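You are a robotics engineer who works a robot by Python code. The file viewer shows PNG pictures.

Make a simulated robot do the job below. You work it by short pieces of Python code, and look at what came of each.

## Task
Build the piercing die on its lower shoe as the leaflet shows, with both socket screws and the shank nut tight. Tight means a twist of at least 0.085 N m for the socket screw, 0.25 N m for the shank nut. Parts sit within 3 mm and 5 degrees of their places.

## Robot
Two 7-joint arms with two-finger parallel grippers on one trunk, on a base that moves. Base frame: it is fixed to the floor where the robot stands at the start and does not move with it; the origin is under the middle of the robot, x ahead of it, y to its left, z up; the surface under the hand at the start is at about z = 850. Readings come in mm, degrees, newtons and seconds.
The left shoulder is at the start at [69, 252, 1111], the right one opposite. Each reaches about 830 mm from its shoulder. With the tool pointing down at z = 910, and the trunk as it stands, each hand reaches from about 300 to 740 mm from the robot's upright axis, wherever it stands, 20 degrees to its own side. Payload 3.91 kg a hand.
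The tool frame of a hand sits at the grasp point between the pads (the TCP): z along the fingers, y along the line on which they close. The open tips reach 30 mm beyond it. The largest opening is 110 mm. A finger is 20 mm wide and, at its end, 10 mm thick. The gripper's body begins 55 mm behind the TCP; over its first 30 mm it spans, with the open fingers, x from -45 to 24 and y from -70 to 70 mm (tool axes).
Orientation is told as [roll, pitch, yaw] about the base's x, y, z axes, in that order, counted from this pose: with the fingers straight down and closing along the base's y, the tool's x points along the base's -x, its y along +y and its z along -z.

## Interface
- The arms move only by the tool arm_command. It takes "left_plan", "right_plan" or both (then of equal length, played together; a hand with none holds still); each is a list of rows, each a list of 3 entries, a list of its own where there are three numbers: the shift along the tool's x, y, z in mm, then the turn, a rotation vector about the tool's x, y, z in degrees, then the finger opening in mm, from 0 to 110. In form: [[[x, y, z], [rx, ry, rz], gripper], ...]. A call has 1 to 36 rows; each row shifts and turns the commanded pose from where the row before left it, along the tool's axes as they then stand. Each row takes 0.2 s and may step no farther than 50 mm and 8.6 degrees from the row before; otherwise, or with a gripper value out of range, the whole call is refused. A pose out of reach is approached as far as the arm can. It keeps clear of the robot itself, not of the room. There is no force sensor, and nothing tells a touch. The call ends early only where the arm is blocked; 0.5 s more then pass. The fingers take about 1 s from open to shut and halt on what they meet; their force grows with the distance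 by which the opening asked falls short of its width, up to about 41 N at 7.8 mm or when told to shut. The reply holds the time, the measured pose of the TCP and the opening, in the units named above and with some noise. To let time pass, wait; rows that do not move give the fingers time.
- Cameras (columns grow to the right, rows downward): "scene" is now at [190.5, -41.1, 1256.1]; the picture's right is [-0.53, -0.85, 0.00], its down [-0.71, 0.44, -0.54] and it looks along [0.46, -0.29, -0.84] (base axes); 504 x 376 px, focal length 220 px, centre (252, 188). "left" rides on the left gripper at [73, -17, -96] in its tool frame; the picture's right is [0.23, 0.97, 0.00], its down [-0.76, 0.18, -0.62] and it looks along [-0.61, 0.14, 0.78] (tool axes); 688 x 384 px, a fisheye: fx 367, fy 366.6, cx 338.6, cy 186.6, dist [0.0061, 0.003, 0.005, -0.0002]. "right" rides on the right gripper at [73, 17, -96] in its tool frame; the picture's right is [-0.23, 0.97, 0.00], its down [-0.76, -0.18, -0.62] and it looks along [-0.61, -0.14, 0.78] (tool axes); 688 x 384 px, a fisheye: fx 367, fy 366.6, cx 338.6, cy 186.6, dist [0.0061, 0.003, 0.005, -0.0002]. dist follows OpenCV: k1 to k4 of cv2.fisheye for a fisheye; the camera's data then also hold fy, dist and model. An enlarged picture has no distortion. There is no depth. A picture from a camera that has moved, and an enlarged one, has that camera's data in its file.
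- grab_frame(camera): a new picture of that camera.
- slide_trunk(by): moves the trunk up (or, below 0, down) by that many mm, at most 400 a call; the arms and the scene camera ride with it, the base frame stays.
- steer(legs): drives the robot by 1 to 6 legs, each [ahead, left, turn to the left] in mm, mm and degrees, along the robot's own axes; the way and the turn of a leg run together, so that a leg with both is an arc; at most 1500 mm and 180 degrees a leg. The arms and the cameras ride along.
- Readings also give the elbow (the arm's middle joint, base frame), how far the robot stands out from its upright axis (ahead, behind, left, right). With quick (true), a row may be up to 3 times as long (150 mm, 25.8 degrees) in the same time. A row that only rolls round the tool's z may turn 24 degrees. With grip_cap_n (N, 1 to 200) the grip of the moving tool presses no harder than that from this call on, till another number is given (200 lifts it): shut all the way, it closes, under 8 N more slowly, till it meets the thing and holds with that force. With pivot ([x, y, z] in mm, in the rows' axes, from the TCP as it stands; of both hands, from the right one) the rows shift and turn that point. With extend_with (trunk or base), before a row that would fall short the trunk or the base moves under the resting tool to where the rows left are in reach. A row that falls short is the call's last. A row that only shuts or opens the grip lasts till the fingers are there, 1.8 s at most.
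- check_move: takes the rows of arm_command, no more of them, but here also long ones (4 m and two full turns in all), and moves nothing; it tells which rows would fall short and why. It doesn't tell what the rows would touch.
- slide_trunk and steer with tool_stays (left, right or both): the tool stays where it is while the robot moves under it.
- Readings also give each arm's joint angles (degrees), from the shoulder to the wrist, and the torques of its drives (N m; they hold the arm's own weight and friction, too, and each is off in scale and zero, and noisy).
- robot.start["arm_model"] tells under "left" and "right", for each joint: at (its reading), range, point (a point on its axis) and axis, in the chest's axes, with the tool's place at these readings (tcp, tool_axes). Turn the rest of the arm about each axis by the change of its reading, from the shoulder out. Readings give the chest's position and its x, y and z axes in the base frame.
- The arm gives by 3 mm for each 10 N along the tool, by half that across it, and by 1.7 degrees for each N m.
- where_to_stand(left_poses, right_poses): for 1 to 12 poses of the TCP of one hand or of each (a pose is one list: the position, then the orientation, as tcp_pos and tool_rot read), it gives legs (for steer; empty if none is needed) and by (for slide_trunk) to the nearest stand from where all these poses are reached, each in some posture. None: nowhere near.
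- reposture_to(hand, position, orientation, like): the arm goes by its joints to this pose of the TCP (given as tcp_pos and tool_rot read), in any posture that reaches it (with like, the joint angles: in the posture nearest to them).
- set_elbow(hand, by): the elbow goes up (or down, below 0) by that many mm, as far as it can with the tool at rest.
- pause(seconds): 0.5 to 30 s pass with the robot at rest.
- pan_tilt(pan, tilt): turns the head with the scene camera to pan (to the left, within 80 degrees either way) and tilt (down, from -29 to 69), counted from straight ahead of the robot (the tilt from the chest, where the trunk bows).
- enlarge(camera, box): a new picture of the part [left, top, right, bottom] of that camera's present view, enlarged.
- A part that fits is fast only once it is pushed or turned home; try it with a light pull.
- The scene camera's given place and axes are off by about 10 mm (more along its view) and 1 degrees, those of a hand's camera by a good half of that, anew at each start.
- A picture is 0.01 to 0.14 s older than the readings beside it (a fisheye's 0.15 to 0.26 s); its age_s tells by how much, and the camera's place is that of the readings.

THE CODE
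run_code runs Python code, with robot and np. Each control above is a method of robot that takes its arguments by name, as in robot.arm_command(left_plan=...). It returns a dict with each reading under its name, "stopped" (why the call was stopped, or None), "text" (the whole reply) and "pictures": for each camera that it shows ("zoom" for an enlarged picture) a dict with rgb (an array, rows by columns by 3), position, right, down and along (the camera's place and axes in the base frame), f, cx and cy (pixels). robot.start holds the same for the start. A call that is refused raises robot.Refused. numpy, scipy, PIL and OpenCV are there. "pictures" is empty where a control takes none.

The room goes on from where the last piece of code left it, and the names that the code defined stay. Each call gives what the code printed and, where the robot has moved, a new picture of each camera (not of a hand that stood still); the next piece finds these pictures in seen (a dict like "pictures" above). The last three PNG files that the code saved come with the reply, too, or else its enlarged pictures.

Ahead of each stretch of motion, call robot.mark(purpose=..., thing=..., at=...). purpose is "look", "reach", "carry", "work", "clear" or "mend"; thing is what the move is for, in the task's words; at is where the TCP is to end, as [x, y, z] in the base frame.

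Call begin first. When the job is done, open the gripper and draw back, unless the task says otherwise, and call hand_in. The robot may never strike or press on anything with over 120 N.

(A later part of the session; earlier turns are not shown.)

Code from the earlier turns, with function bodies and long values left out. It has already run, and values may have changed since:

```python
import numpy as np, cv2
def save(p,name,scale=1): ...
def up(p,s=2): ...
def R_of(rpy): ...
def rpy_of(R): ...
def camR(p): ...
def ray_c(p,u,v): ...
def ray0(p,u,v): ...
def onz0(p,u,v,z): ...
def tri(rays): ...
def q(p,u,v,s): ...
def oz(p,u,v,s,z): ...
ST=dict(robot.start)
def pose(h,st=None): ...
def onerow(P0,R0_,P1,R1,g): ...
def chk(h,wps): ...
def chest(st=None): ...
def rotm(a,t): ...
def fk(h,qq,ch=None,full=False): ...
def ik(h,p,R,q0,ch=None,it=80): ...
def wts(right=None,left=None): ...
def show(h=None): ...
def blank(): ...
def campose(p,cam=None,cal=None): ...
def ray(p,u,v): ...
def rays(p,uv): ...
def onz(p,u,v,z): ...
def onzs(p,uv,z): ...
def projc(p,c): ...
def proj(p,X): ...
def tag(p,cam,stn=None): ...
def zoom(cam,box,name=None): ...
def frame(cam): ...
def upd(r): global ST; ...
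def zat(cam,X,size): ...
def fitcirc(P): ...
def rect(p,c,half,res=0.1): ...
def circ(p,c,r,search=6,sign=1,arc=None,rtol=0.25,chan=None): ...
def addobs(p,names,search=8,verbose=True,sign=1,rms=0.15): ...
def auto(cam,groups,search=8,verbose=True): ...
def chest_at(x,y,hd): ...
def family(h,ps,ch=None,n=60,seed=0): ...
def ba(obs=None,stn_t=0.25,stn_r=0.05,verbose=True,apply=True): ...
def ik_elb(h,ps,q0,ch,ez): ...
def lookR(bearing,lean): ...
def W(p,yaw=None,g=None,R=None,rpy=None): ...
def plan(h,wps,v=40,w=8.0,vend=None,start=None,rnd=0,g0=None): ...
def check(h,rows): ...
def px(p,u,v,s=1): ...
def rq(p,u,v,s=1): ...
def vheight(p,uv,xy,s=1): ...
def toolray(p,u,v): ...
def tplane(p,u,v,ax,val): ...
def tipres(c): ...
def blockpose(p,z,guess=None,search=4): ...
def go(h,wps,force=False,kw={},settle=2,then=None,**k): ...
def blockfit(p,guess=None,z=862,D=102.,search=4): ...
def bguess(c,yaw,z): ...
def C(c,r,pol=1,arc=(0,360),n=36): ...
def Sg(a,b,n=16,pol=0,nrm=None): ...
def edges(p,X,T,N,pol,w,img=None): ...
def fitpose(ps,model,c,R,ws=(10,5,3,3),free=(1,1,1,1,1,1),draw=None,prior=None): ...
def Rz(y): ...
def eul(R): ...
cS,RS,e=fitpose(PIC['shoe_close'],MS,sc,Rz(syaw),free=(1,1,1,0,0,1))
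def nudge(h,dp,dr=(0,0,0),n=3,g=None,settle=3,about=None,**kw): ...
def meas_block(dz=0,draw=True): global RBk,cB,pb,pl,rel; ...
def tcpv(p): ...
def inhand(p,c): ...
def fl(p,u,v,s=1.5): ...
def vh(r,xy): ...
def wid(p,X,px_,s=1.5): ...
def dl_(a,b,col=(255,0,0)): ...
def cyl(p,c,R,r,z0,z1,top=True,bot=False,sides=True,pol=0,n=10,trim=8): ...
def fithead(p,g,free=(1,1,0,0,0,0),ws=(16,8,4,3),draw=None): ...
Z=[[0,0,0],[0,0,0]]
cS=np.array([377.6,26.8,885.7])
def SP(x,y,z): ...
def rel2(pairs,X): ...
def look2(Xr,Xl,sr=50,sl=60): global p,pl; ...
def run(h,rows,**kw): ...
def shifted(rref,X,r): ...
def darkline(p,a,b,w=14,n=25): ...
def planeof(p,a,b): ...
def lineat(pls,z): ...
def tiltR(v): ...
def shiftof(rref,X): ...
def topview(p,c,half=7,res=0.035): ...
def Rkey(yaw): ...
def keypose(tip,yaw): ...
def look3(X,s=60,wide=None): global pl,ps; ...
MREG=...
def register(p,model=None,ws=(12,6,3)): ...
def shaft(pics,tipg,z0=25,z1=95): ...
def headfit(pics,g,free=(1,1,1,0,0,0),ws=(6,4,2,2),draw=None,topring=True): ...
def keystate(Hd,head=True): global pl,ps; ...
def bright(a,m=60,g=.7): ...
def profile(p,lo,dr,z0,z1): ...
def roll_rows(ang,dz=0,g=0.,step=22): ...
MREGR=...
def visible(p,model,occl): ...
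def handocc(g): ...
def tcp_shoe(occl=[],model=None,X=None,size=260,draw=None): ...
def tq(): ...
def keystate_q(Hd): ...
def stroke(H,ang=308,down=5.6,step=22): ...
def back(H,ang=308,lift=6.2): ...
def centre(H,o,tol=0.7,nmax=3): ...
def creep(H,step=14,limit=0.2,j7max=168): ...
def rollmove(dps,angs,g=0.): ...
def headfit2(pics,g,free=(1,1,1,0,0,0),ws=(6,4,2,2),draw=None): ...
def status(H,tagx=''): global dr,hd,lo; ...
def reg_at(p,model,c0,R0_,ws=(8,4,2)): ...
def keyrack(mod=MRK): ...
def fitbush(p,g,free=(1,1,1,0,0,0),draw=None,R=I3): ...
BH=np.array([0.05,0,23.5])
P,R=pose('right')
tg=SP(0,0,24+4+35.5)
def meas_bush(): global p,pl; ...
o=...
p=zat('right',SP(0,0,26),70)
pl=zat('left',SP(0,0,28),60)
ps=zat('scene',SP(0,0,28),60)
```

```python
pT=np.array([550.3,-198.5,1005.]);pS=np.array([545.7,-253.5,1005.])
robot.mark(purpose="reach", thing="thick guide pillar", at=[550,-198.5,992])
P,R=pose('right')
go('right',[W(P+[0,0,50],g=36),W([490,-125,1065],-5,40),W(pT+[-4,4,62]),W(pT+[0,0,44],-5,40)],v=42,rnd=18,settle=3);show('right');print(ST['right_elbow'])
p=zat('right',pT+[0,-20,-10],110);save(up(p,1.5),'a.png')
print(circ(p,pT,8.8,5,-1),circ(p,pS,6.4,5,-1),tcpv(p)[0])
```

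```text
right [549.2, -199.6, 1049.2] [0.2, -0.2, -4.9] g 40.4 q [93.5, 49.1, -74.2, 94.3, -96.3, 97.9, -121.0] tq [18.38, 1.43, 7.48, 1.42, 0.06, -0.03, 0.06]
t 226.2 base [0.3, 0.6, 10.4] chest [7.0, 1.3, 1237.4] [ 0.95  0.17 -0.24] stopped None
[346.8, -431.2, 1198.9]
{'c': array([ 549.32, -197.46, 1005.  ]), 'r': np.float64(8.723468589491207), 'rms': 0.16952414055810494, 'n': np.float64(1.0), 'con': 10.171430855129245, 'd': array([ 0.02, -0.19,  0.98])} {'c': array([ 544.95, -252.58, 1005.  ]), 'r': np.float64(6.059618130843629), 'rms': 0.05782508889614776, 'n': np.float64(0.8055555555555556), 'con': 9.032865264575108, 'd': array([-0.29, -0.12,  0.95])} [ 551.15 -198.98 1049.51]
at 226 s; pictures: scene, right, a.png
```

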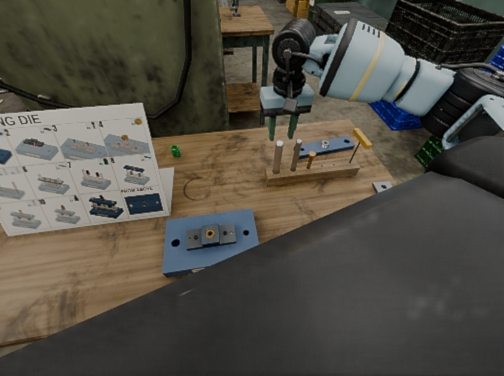

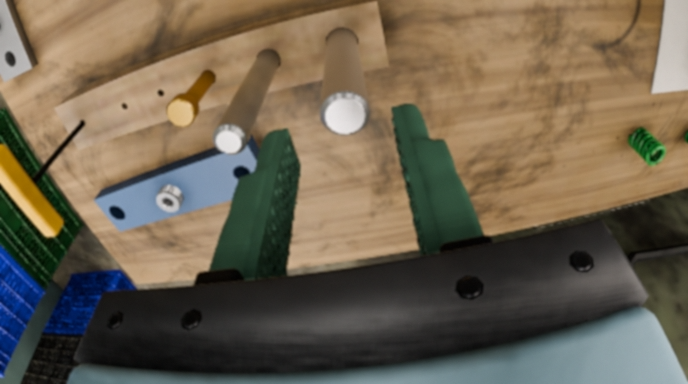

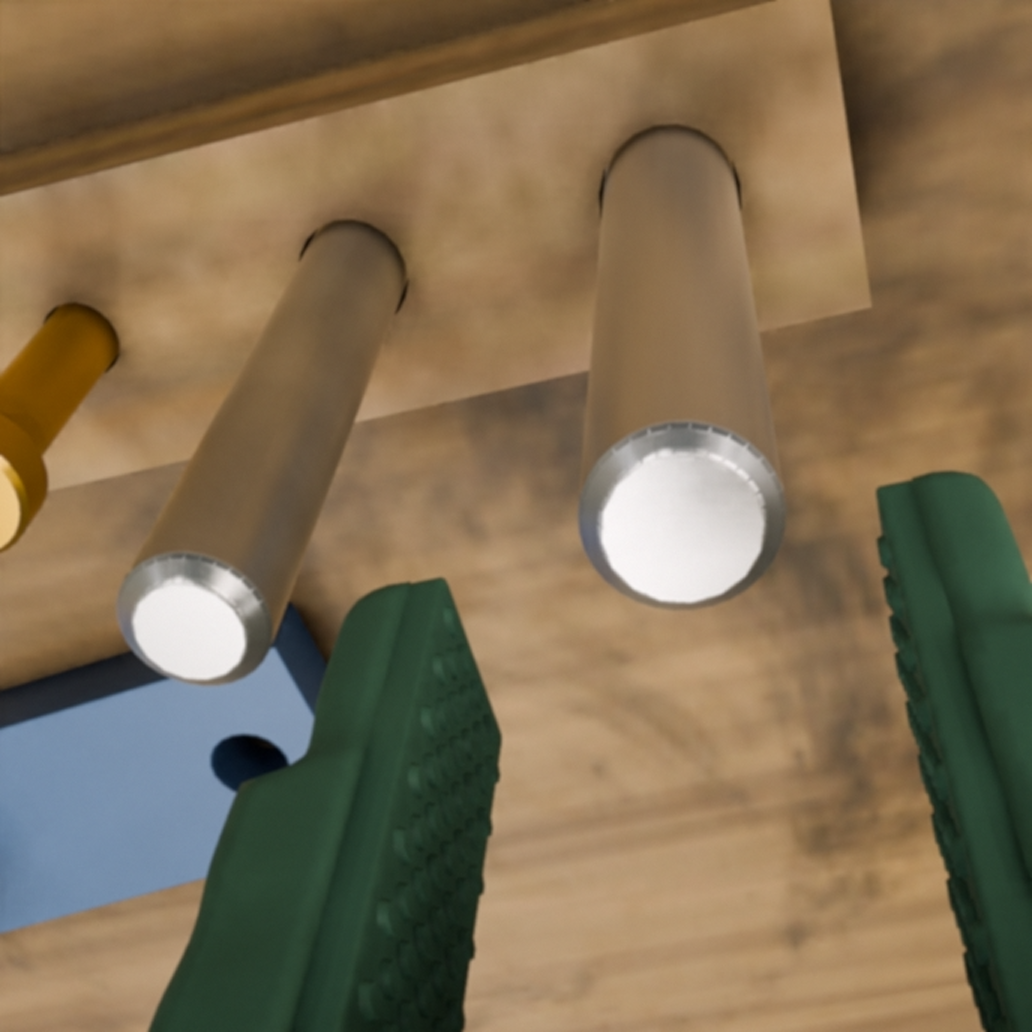

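```python
Pv,Rv=tcpv(p);d=np.array([549.4,-197.6,990])-Pv;P,R=pose('right')
go('right',[W(P+[d[0]*.9,d[1]*.9,d[2]*.4],g=36),W(P+[d[0]*.9,d[1]*.9,d[2]])],v=20,rnd=4,settle=3);show('right')
p=zat('right',pT,90);f=circ(p,[549.4,-197.6,1005],8.7,4,-1);ih=inhand(p,f['c']);print(ih,f['r'])
if abs(ih[0])<2.5 and abs(ih[1])<1.6:
    run('right',[Z+[0.]]*3);show('right')
    robot.mark(purpose="carry", thing="thick guide pillar", at=[385,114.5,1025])
    P,R=pose('right');go('right',[W(P+[0,0,58])],v=14,settle=3);show('right')
P,R=pose('right');p=zat('right',P+[0,0,-20],120);pl=zat('left',P+[0,0,-60],160)
save(np.ascontiguousarray(np.concatenate([p['rgb'],pl['rgb'][::-1,::-1]],1)),'a.png')
```

```text
right [548.0, -197.9, 989.5] [0.1, -0.1, -4.9] g 36.2 q [89.4, 49.2, -78.1, 94.0, -99.5, 91.1, -121.1] tq [17.41, 1.71, 7.47, 1.15, 0.04, -0.13, -0.05]
t 227.5 base [0.3, 0.6, 10.4] chest [7.4, 0.8, 1237.3] [ 0.95  0.17 -0.24] stopped None
[ -0.37   0.12 -14.88] 8.667306289102536
right [548.1, -197.9, 989.4] [0.1, -0.1, -4.9] g 21.4 q [89.4, 49.2, -78.1, 93.9, -99.5, 91.1, -121.1] tq [17.89, 1.37, 7.5, 1.41, 0.09, 0.0, -0.01]
t 228.5 base [0.3, 0.6, 10.4] chest [7.4, 0.8, 1237.3] [ 0.95  0.17 -0.24] stopped None
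right [548.3, -197.9, 1047.3] [0.1, -0.1, -4.9] g 21.4 q [94.4, 49.2, -75.4, 94.8, -95.8, 97.4, -120.4] tq [19.95, 0.95, 8.89, 1.2, 0.08, -0.08, 0.01]
t 230.4 base [0.3, 0.6, 10.4] chest [7.7, 0.7, 1237.3] [ 0.95  0.17 -0.24] stopped None
at 230 s; pictures: scene, right, a.png
```

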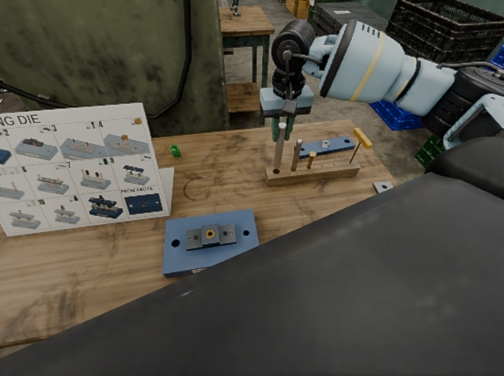

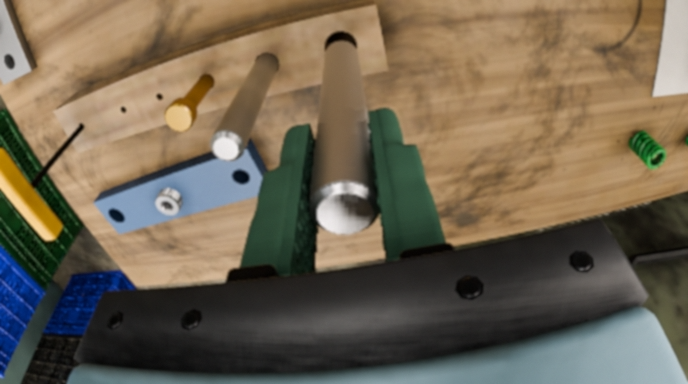

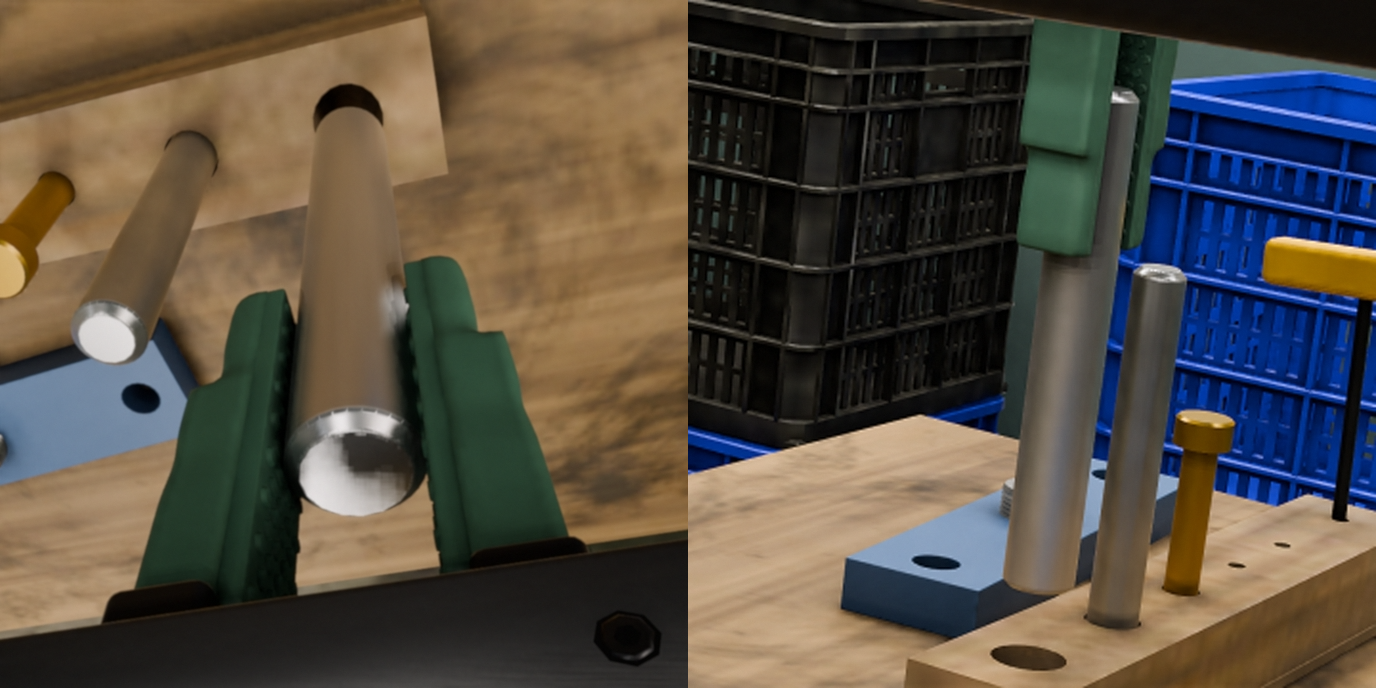

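```python
PT_=np.array([-0.3,0,135.])
tg=SP(0,88,141.5)
go('right',[W([515,-130,1065],-5),W(tg+[10,-14,35]),W(tg,-5)],v=30,rnd=20,settle=3);show('right');print(ST['right_elbow'])
def meas_pil(yh,r,draw=False):
    global p,pl,ps
    X=SP(0,yh,0);P,R=pose('right')
    Pv,Rv,e,p=tcp_shoe([([-r-1.5,-r-1.5,-20],[r+1.5,r+1.5,136])],X=SP(0,yh*.7,20),size=230)
    c,Rr,e=fitpose(p,visible(p,MREGR,handocc(22)+[([-r-1.5,-r-1.5,-20],[r+1.5,r+1.5,136])]),cS,RS,ws=(8,3,2),free=(1,1,1,0,0,0));p['position']=p['position']+(cS-c)
    pl=zat('left',X+[0,0,35],110);mod=[m for i,m in enumerate(MREG) if i not in(2,3)]+[Sg([-70,115.3,0],[70,115.3,0],20),Sg([-70,115,0],[-70,-40,0],20)];register(pl,mod)
    b=Pv+Rv@PT_;Rb=tiltR(-Rv[:,2]);zl=max(3,X[2]-b[2]+3)
    for it in range(2):
        mods=[cyl(p,b,Rb,r,zl+8,95,top=False,n=24),cyl(pl,b,Rb,r,zl+1,85,top=False,n=24)]
        b,Rb,e=fitpose([p,pl],mods,b,Rb,ws=(10,5,3) if it==0 else (3,2),free=(1,1,0,1,1,0),draw='b.png' if draw else None)
    ax=Rb[:,2];print('bottom-hole',RS.T@(b-X),'tilt',np.degrees(RS.T@ax)[:2],'e %.2f'%e,'inhand',Rv.T@(b-Pv),tq())
    save(np.ascontiguousarray(np.concatenate([p['rgb'],pl['rgb'][::-1,::-1]],1)),'a.png')
    return b-X,ax
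o,ax=meas_pil(88,10.75,True)
```

```text
right [385.8, 116.0, 1026.1] [0.2, -0.1, -4.9] g 21.4 q [96.5, 6.8, -84.8, 95.4, -97.1, 94.8, -76.8] tq [20.37, -1.62, 8.97, 1.34, 0.12, -0.02, 0.0]
t 234.1 base [0.3, 0.6, 10.4] chest [7.0, 1.5, 1237.5] [ 0.95  0.17 -0.24] stopped None
[399.3, -190.9, 1191.2]
bottom-hole [-0.86 -0.01  5.71] tilt [ 0.36 -0.44] e 0.64 inhand [  1.48   0.15 134.99] [20.37 -1.62  8.97  1.34  0.12 -0.02  0.  ]
at 234 s; pictures: scene, right, b.png, a.png
```

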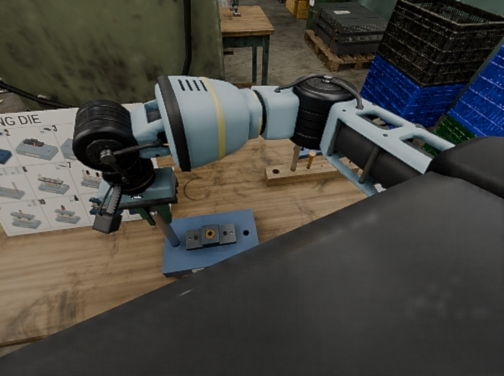

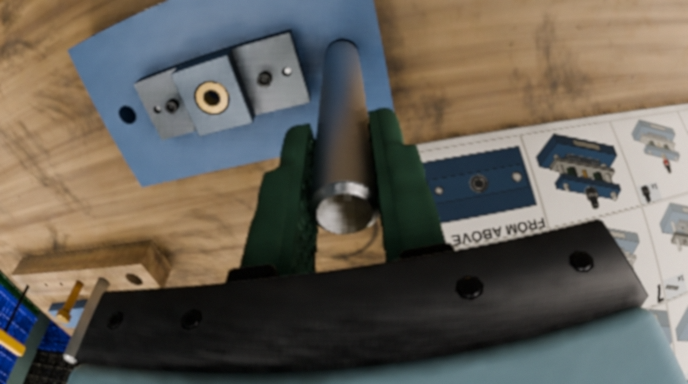

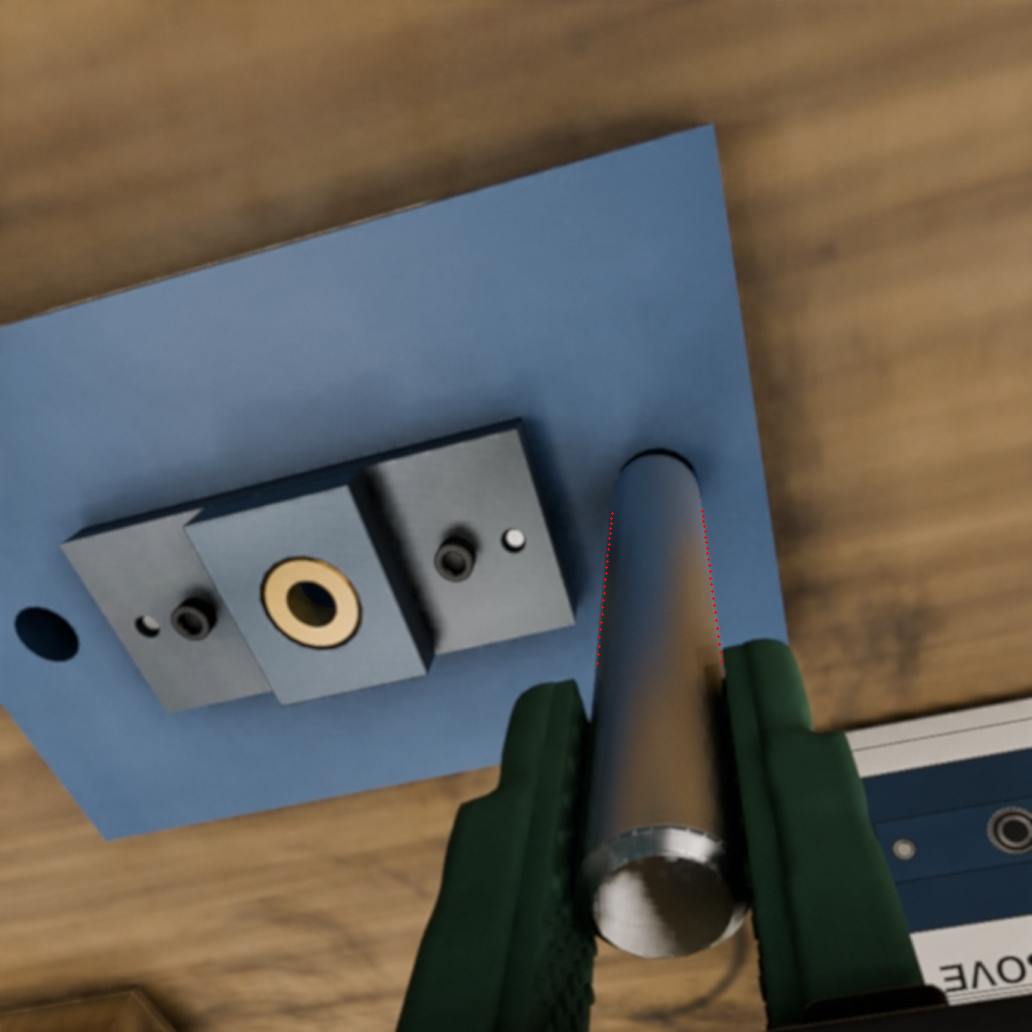

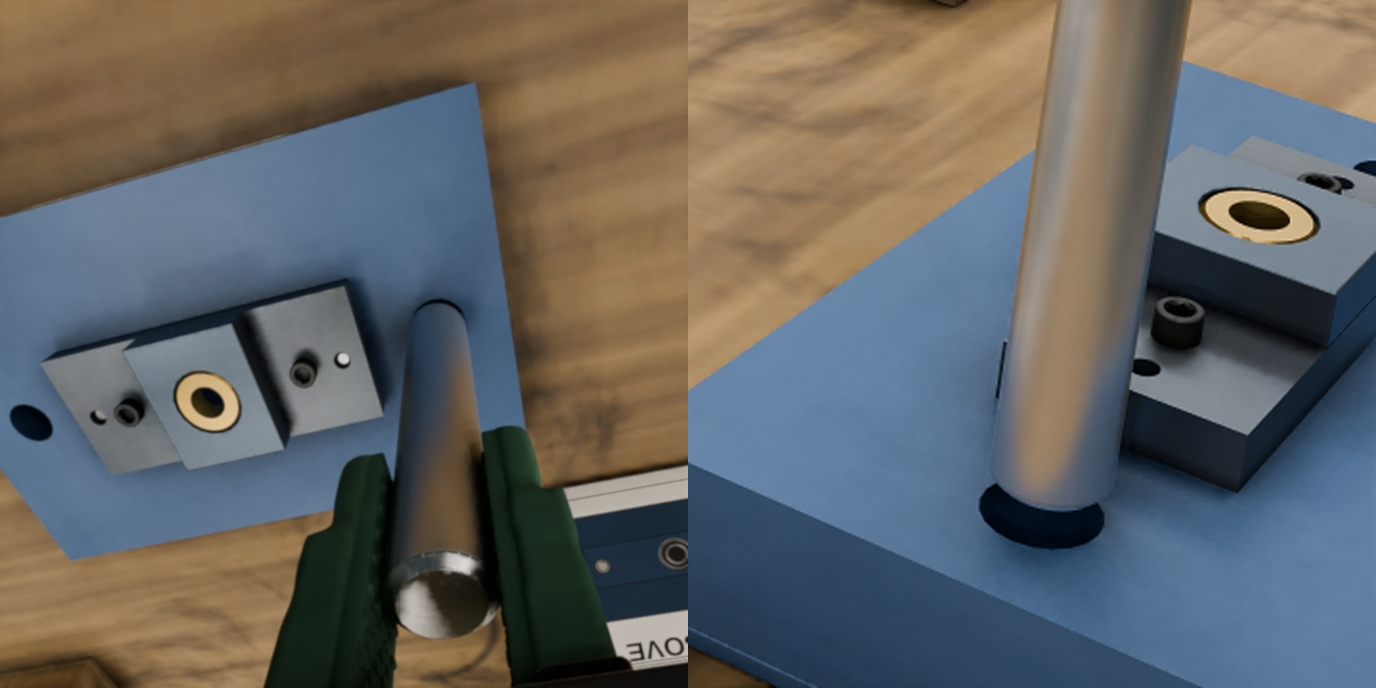

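```python
def fixtilt(ax): return np.degrees(np.cross(ax,[0,0,1.]))
nudge('right',[-o[0]*.8,-o[1]*.8,-(o[2]-0.3)],fixtilt(ax),about=SP(0,88,0)+o,n=2);o,ax=meas_pil(88,10.75)
if np.linalg.norm(o[:2])<1.3:
    nudge('right',[-o[0]*.5,-o[1]*.5,-8],n=3);show('right');o,ax=meas_pil(88,10.75)
```

```text
bottom-hole [ 0.1  -0.93  1.12] tilt [0.   0.24] e 0.45 inhand [  1.54   0.12 134.98] [20.13 -1.59  9.    1.23  0.09 -0.01  0.01]
right [385.3, 116.0, 1012.1] [-0.4, -0.5, -5.3] g 21.4 q [95.6, 6.2, -86.0, 94.6, -98.2, 94.2, -76.5] tq [20.23, -1.45, 8.96, 1.27, -0.07, 0.01, 0.01]
t 236.5 base [0.3, 0.6, 10.4] chest [6.9, 1.5, 1237.5] [ 0.95  0.17 -0.24] stopped None
bottom-hole [-0.17  0.45 -6.69] tilt [0.17 0.03] e 0.40 inhand [  1.55   0.25 134.98] [20.23 -1.45  8.96  1.27 -0.07  0.01  0.01]
at 237 s; pictures: scene, right, a.png
```

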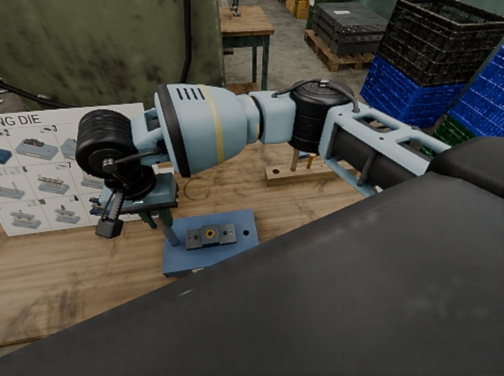

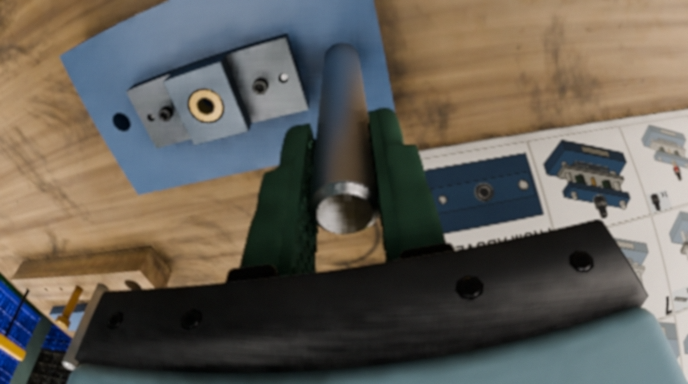

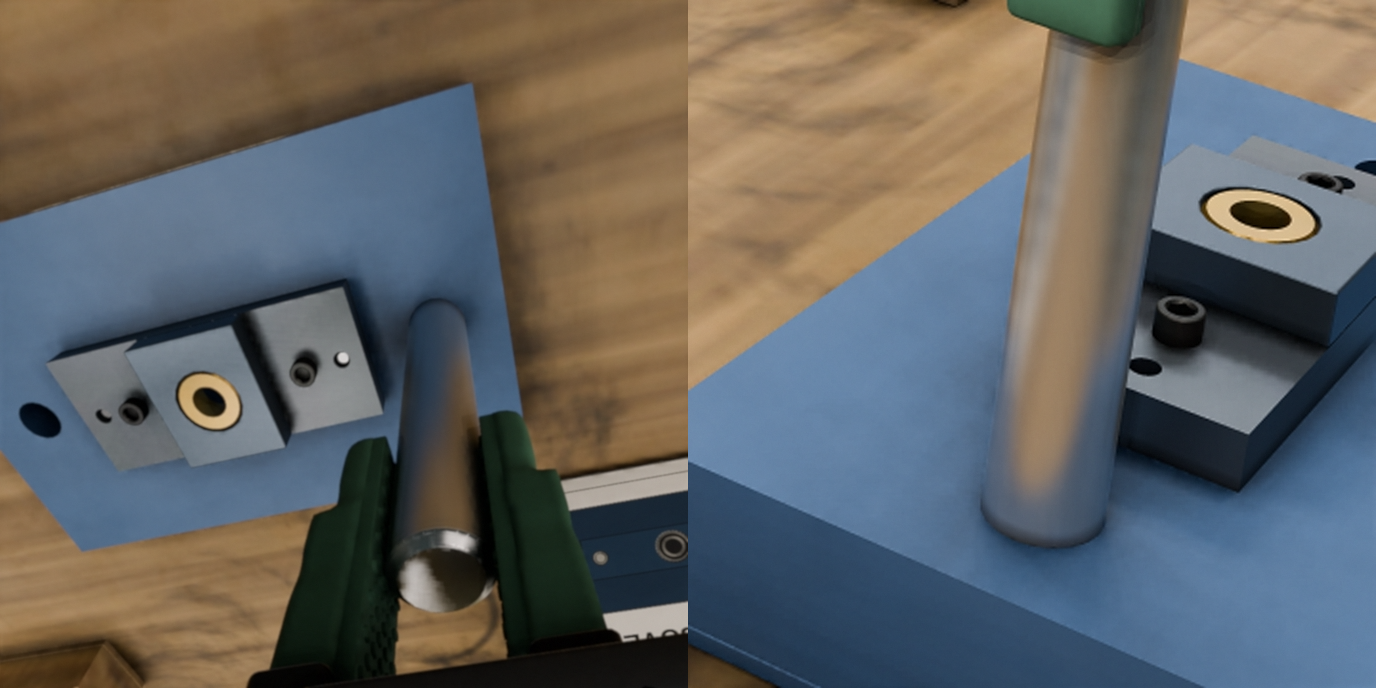

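```python
def wrench(t0,h='right'):
    """force on the tool from outside (base axes), from the change of the drive torques"""
    p_,R_,P_,A_=fk(h,ST[h+'_joint angles'],full=True);J=np.cross(A_,p_-P_)/1000.
    w=1/np.array([.4,.5,.1,.25,.05,.05,.04]);M=np.c_[J,A_];reg=np.diag([0,0,0,2.,2.,2.])
    x=np.linalg.lstsq(np.r_[M*w[:,None],reg],np.r_[-(np.array(ST[h+'_joint torques'])-t0)*w,np.zeros(6)],rcond=None)[0];return x
t0=tq();z0=pose('right')[0][2]
robot.mark(purpose="work", thing="thick guide pillar", at=[385,114.5,988])
nudge('right',[0.1,-0.2,-19],n=5,settle=1);print(pose('right')[0][2]-z0,wrench(t0))
for k in range(4):
    if wrench(t0)[2]>9: break
    nudge('right',[0,0,-3.5],n=1,settle=1);print(pose('right')[0][2]-z0,wrench(t0))
nudge('right',[0,0,0],n=1,settle=1);o,ax=meas_pil(88,10.75)
```

```text
-17.600000000000023 [-1.21  2.   -0.14 -0.31  0.07 -0.03]
-22.300000000000068 [-0.93  0.77 -0.26  0.   -0.1  -0.06]
-24.399999999999977 [ 0.01  0.02  0.98 -0.05  0.03 -0.04]
-26.0 [ 1.12 -0.59  6.98 -0.02  0.23  0.03]
-26.0 [ 1.5  -2.39 17.93 -0.13  0.44  0.07]
bottom-hole [ -0.38   0.69 -32.59] tilt [ 0.21 -0.07] e 0.38 inhand [  1.91   0.61 134.97] [13.71 -0.97  3.92  0.89 -0.23 -0.62  0.04]
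at 240 s; pictures: scene, right, a.png
```

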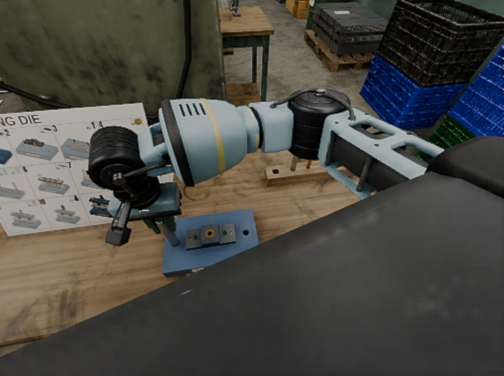

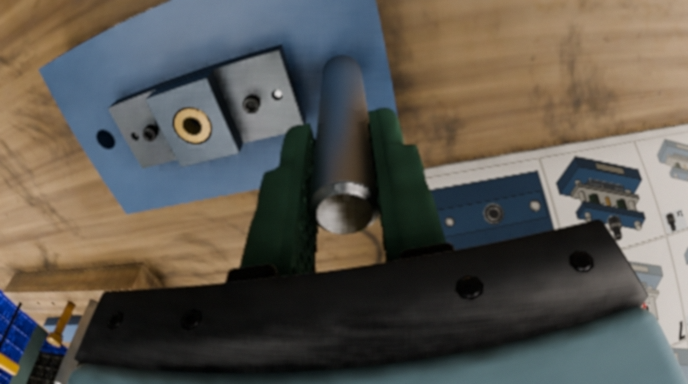

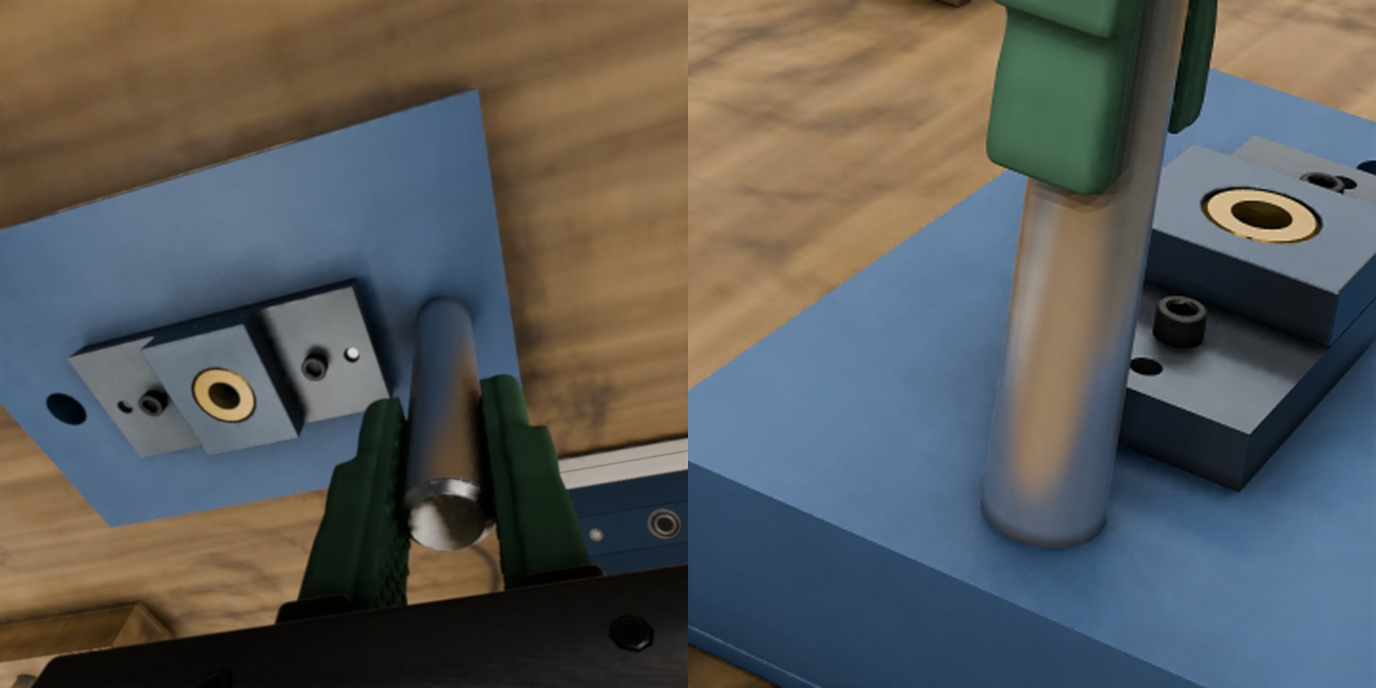

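```python
robot.mark(purpose="clear", thing="thick guide pillar", at=[385,114.5,1060])
run('right',[[[0,0,-4.5],[0,0,0],0.],Z+[38.]])
pS=np.array([545.0,-252.6,1005.])
robot.mark(purpose="reach", thing="thin guide pillar", at=[545,-252.6,990])
P,R=pose('right')
go('right',[W(P+[0,0,78],-5,36),W(pS+[-8,16,66],-5,34),W(pS+[0,0,44],-5,34)],v=42,rnd=18,settle=3);show('right')
p=zat('right',pS+[0,0,-10],90);f=circ(p,pS,6.15,5,-1);Pv,Rv=tcpv(p);print(f['c'],f['r'],Pv)
d=np.r_[f['c'][:2],990]-Pv;P,R=pose('right')
go('right',[W(P+[d[0]*.9,d[1]*.9,d[2]*.4],g=32),W(P+[d[0]*.9,d[1]*.9,d[2]])],v=20,rnd=4,settle=3);show('right')
p=zat('right',pS,90);f=circ(p,f['c'],6.15,4,-1);ih=inhand(p,f['c']);print(ih,f['r'])
if abs(ih[0])<2.5 and abs(ih[1])<1.6:
    run('right',[Z+[0.]]*3);show('right')
    robot.mark(purpose="carry", thing="thin guide pillar", at=[370,-61,1025])
    P,R=pose('right');go('right',[W(P+[0,0,58])],v=14,settle=3);show('right')
P,R=pose('right');p=zat('right',P+[0,0,-20],120);pl=zat('left',P+[0,0,-60],160)
save(np.ascontiguousarray(np.concatenate([p['rgb'],pl['rgb'][::-1,::-1]],1)),'a.png')
```

```text
right [546.6, -251.9, 1047.6] [0.3, 0.1, -4.8] g 34.7 q [96.1, 56.4, -78.8, 95.3, -93.7, 95.0, -126.5] tq [16.99, 1.01, 7.59, 1.06, 0.08, 0.01, 0.06]
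t 244.6 base [0.3, 0.6, 10.4] chest [5.9, 1.0, 1238.7] [ 0.96  0.17 -0.24] stopped None
[ 545.67 -251.91 1005.  ] 6.196697650451971 [ 548.89 -251.43 1047.65]
right [544.1, -254.0, 990.2] [0.3, 0.0, -4.8] g 31.7 q [90.3, 56.7, -80.6, 95.4, -97.5, 88.6, -126.7] tq [16.45, 2.51, 7.64, 1.35, 0.1, -0.04, 0.03]
t 245.9 base [0.3, 0.6, 10.4] chest [5.8, 1.0, 1238.7] [ 0.96  0.17 -0.24] stopped None
[ -0.28   1.08 -14.91] 6.130798173696995
right [544.2, -253.9, 990.3] [0.3, 0.0, -4.8] g 16.4 q [90.3, 56.7, -80.6, 95.4, -97.5, 88.6, -126.7] tq [16.41, 2.05, 7.4, 1.12, 0.07, 0.03, 0.0]
t 246.9 base [0.3, 0.6, 10.4] chest [5.8, 1.0, 1238.7] [ 0.96  0.17 -0.24] stopped None
right [545.1, -253.7, 1048.3] [-0.2, 0.0, -4.9] g 16.4 q [95.4, 56.6, -77.8, 95.9, -94.1, 95.8, -126.3] tq [17.43, 0.77, 8.28, 0.96, 0.09, -0.09, 0.01]
t 248.8 base [0.3, 0.6, 10.4] chest [6.1, 0.9, 1238.7] [ 0.96  0.17 -0.24] stopped None
at 249 s; pictures: scene, right, a.png
```

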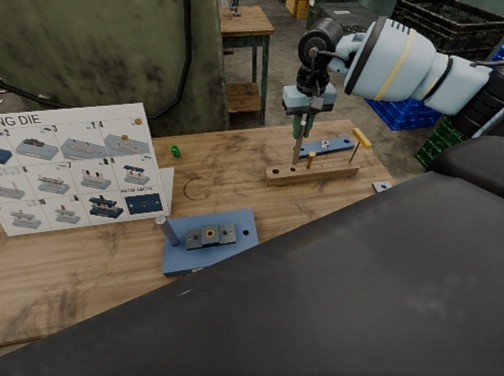

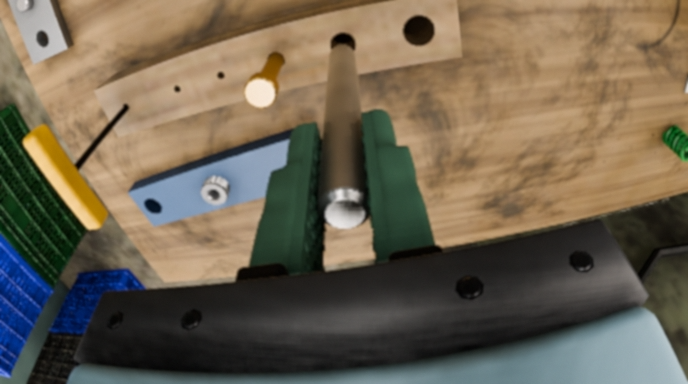

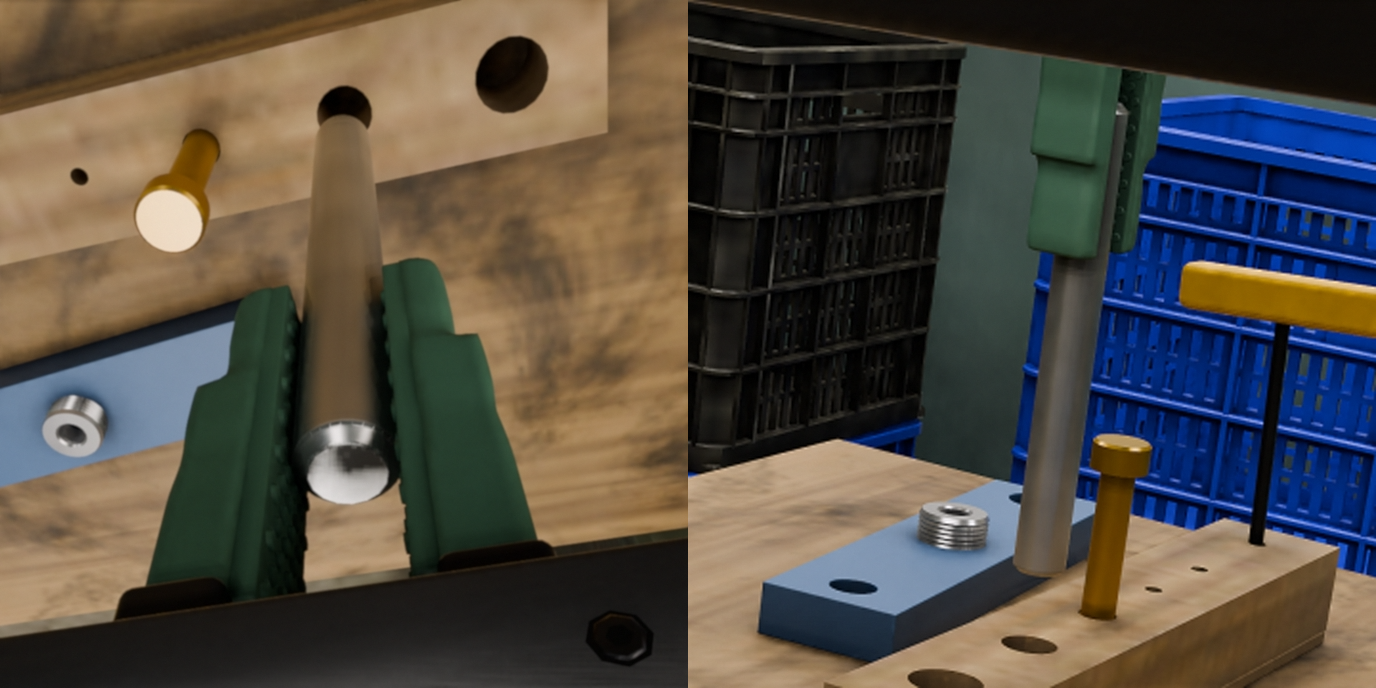

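```python
tg=SP(0,-88,141.5)
go('right',[W([505,-205,1060],-5),W(tg+[14,-14,25]),W(tg,-5)],v=30,rnd=18,settle=3);show('right')
o,ax=meas_pil(-88,8.25)
nudge('right',[-o[0]*.8,-o[1]*.8,-(o[2]-0.3)],fixtilt(ax),about=SP(0,-88,0)+o,n=2);o,ax=meas_pil(-88,8.25)
```

```text
right [367.4, -59.5, 1027.7] [0.3, 0.0, -4.8] g 16.4 q [94.1, 37.4, -82.2, 125.2, -95.4, 95.7, -77.8] tq [16.46, 0.54, 7.57, 0.87, 0.12, -0.03, -0.02]
t 251.7 base [0.3, 0.6, 10.4] chest [6.7, 1.6, 1238.8] [ 0.95  0.17 -0.24] stopped None
bottom-hole [-1.07 -0.7   8.62] tilt [ 0.08 -0.21] e 0.35 inhand [  0.55  -0.18 134.99] [16.46  0.54  7.57  0.87  0.12 -0.03 -0.02]
bottom-hole [-0.78  0.87 -0.08] tilt [0.02 0.3 ] e 0.30 inhand [  0.54  -0.26 135.  ] [16.85 -0.22  7.36  1.07  0.15  0.04  0.01]
at 253 s; pictures: scene, right, a.png
```

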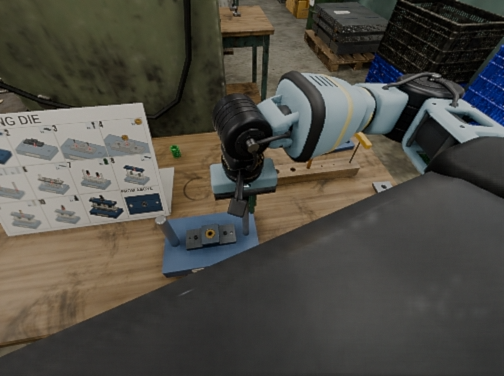

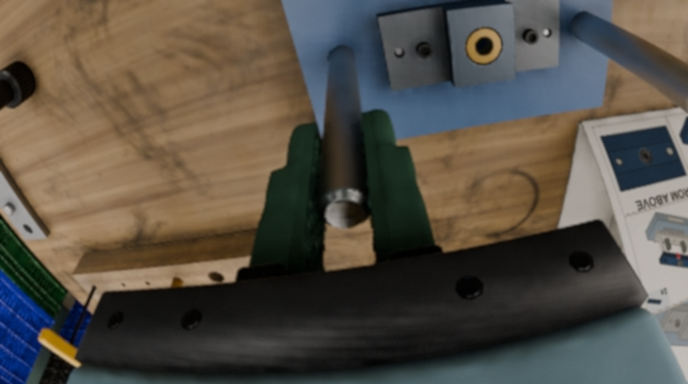

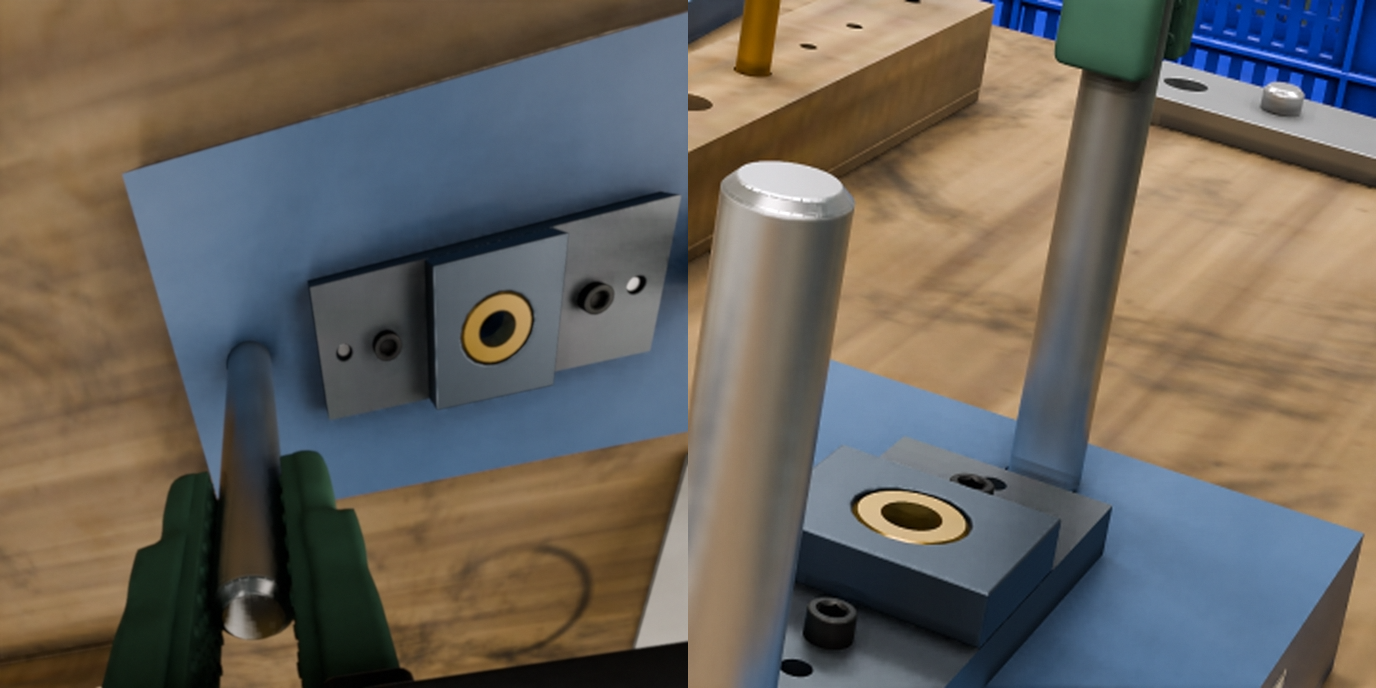

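```python
t0=tq();z0=pose('right')[0][2]
robot.mark(purpose="work", thing="thin guide pillar", at=[370,-61,988])
nudge('right',[-o[0]*.6,-o[1]*.6,-8],n=3);o,ax=meas_pil(-88,8.25);print(pose('right')[0][2]-z0,wrench(t0))
if wrench(t0)[2]<6:
    nudge('right',[0,0,-24],n=6,settle=1);print(pose('right')[0][2]-z0,wrench(t0))
    for k in range(3):
        if wrench(t0)[2]>11: break
        nudge('right',[0,0,-3.5],n=1,settle=1);print(pose('right')[0][2]-z0,wrench(t0))
    nudge('right',[0,0,0],n=1,settle=1);o,ax=meas_pil(-88,8.25)
```

```text
bottom-hole [-0.04 -0.22 -9.49] tilt [0.21 0.34] e 0.31 inhand [  0.63  -0.32 135.  ] [16.37  0.33  7.63  1.4   0.09 -0.02  0.02]
-9.0 [ 0.73  1.79 -0.47 -0.41  0.18  0.01]
-30.800000000000068 [ 2.45  2.33  3.92 -0.41  0.5  -0.  ]
-30.800000000000068 [ 1.49  2.51 12.24 -0.37  0.36 -0.04]
bottom-hole [ -0.02  -0.54 -32.33] tilt [0.12 0.18] e 0.31 inhand [  0.71  -0.5  134.99] [12.23  1.02  3.79  1.2   0.17  0.21  0.  ]
at 257 s; pictures: scene, right, a.png
```

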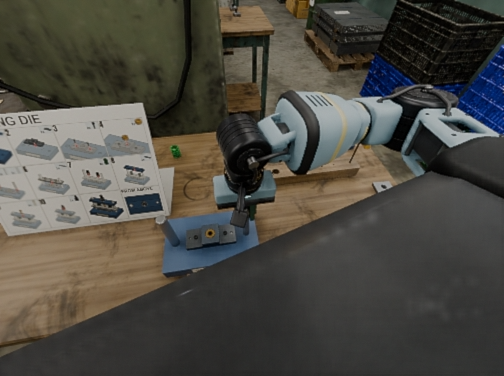

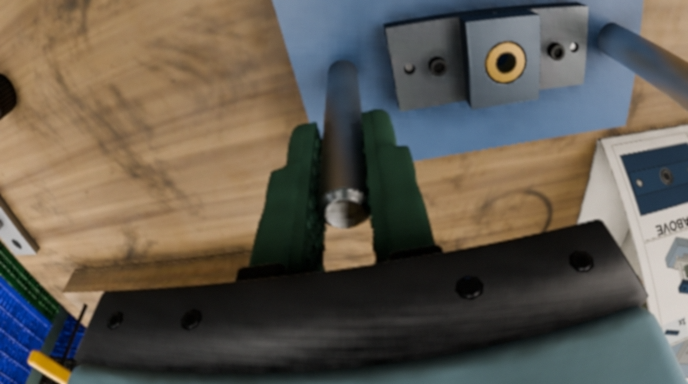

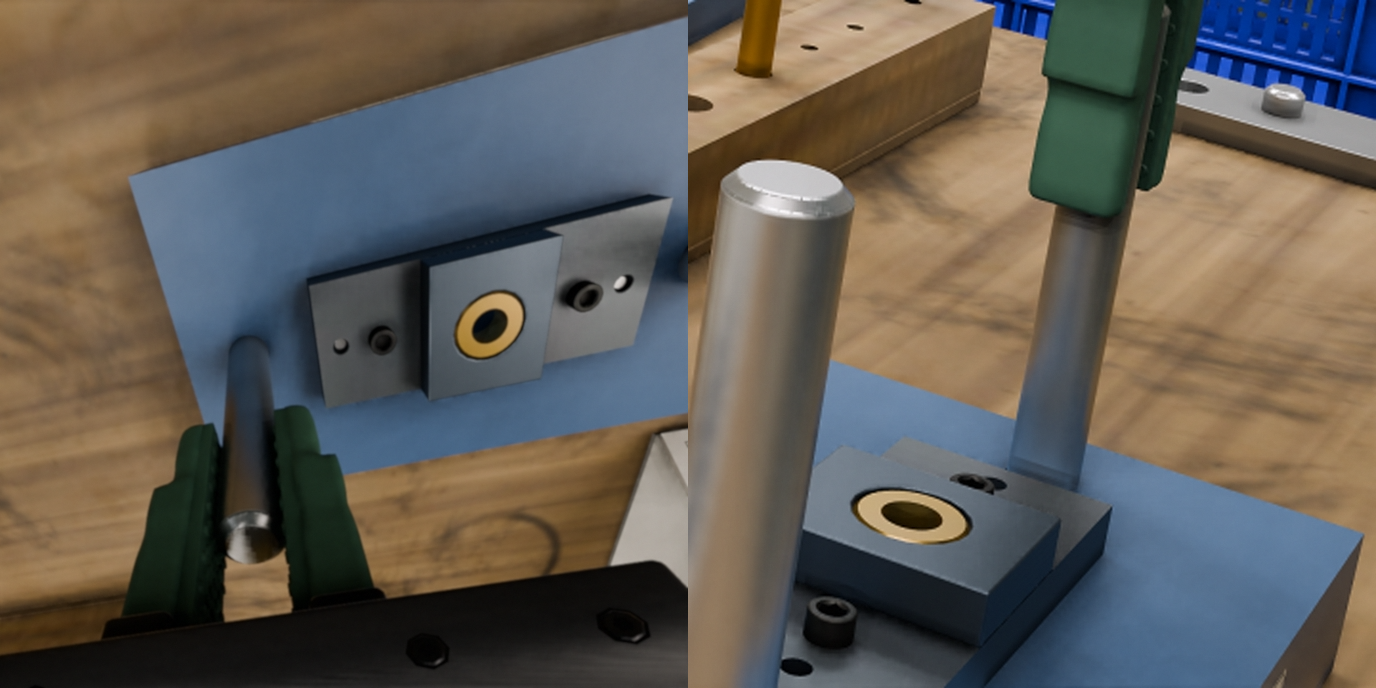

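```python
robot.mark(purpose="clear", thing="thin guide pillar", at=[370,-61,1060])
run('right',[[[0,0,-3.5],[0,0,0],0.],Z+[34.]])
stc=np.array([345.5,-504.0,860.])
robot.mark(purpose="reach", thing="stripper plate", at=[345.5,-504,881])
P,R=pose('right')
wps=[W(P+[0,0,75],-5,34),W([365,-300,1030],-7,60),W(stc+[0,20,110],-8.85,74),W(stc+[0,0,62],-8.85,74)]
print(check('right',plan('right',wps+[W(stc+[0,0,20])],v=42,rnd=18)))
go('right',wps,v=42,rnd=18,settle=3);show('right');print(ST['right_elbow'])
p=zat('right',stc+[-15,0,0],250);save(up(p,1.5),'a.png')
```

```text
every row is in reach
right [347.7, -504.9, 921.1] [-0.1, 0.1, -9.0] g 73.6 q [81.5, 104.1, -95.1, 113.9, -96.1, 63.6, -149.7] tq [3.86, 6.45, 6.62, 0.83, 0.02, 0.03, 0.06]
t 261.1 base [0.3, 0.6, 10.4] chest [6.2, 0.9, 1237.9] [ 0.96  0.17 -0.24] stopped None
[82.7, -578.3, 1250.7]
at 261 s; pictures: scene, right, a.png
```

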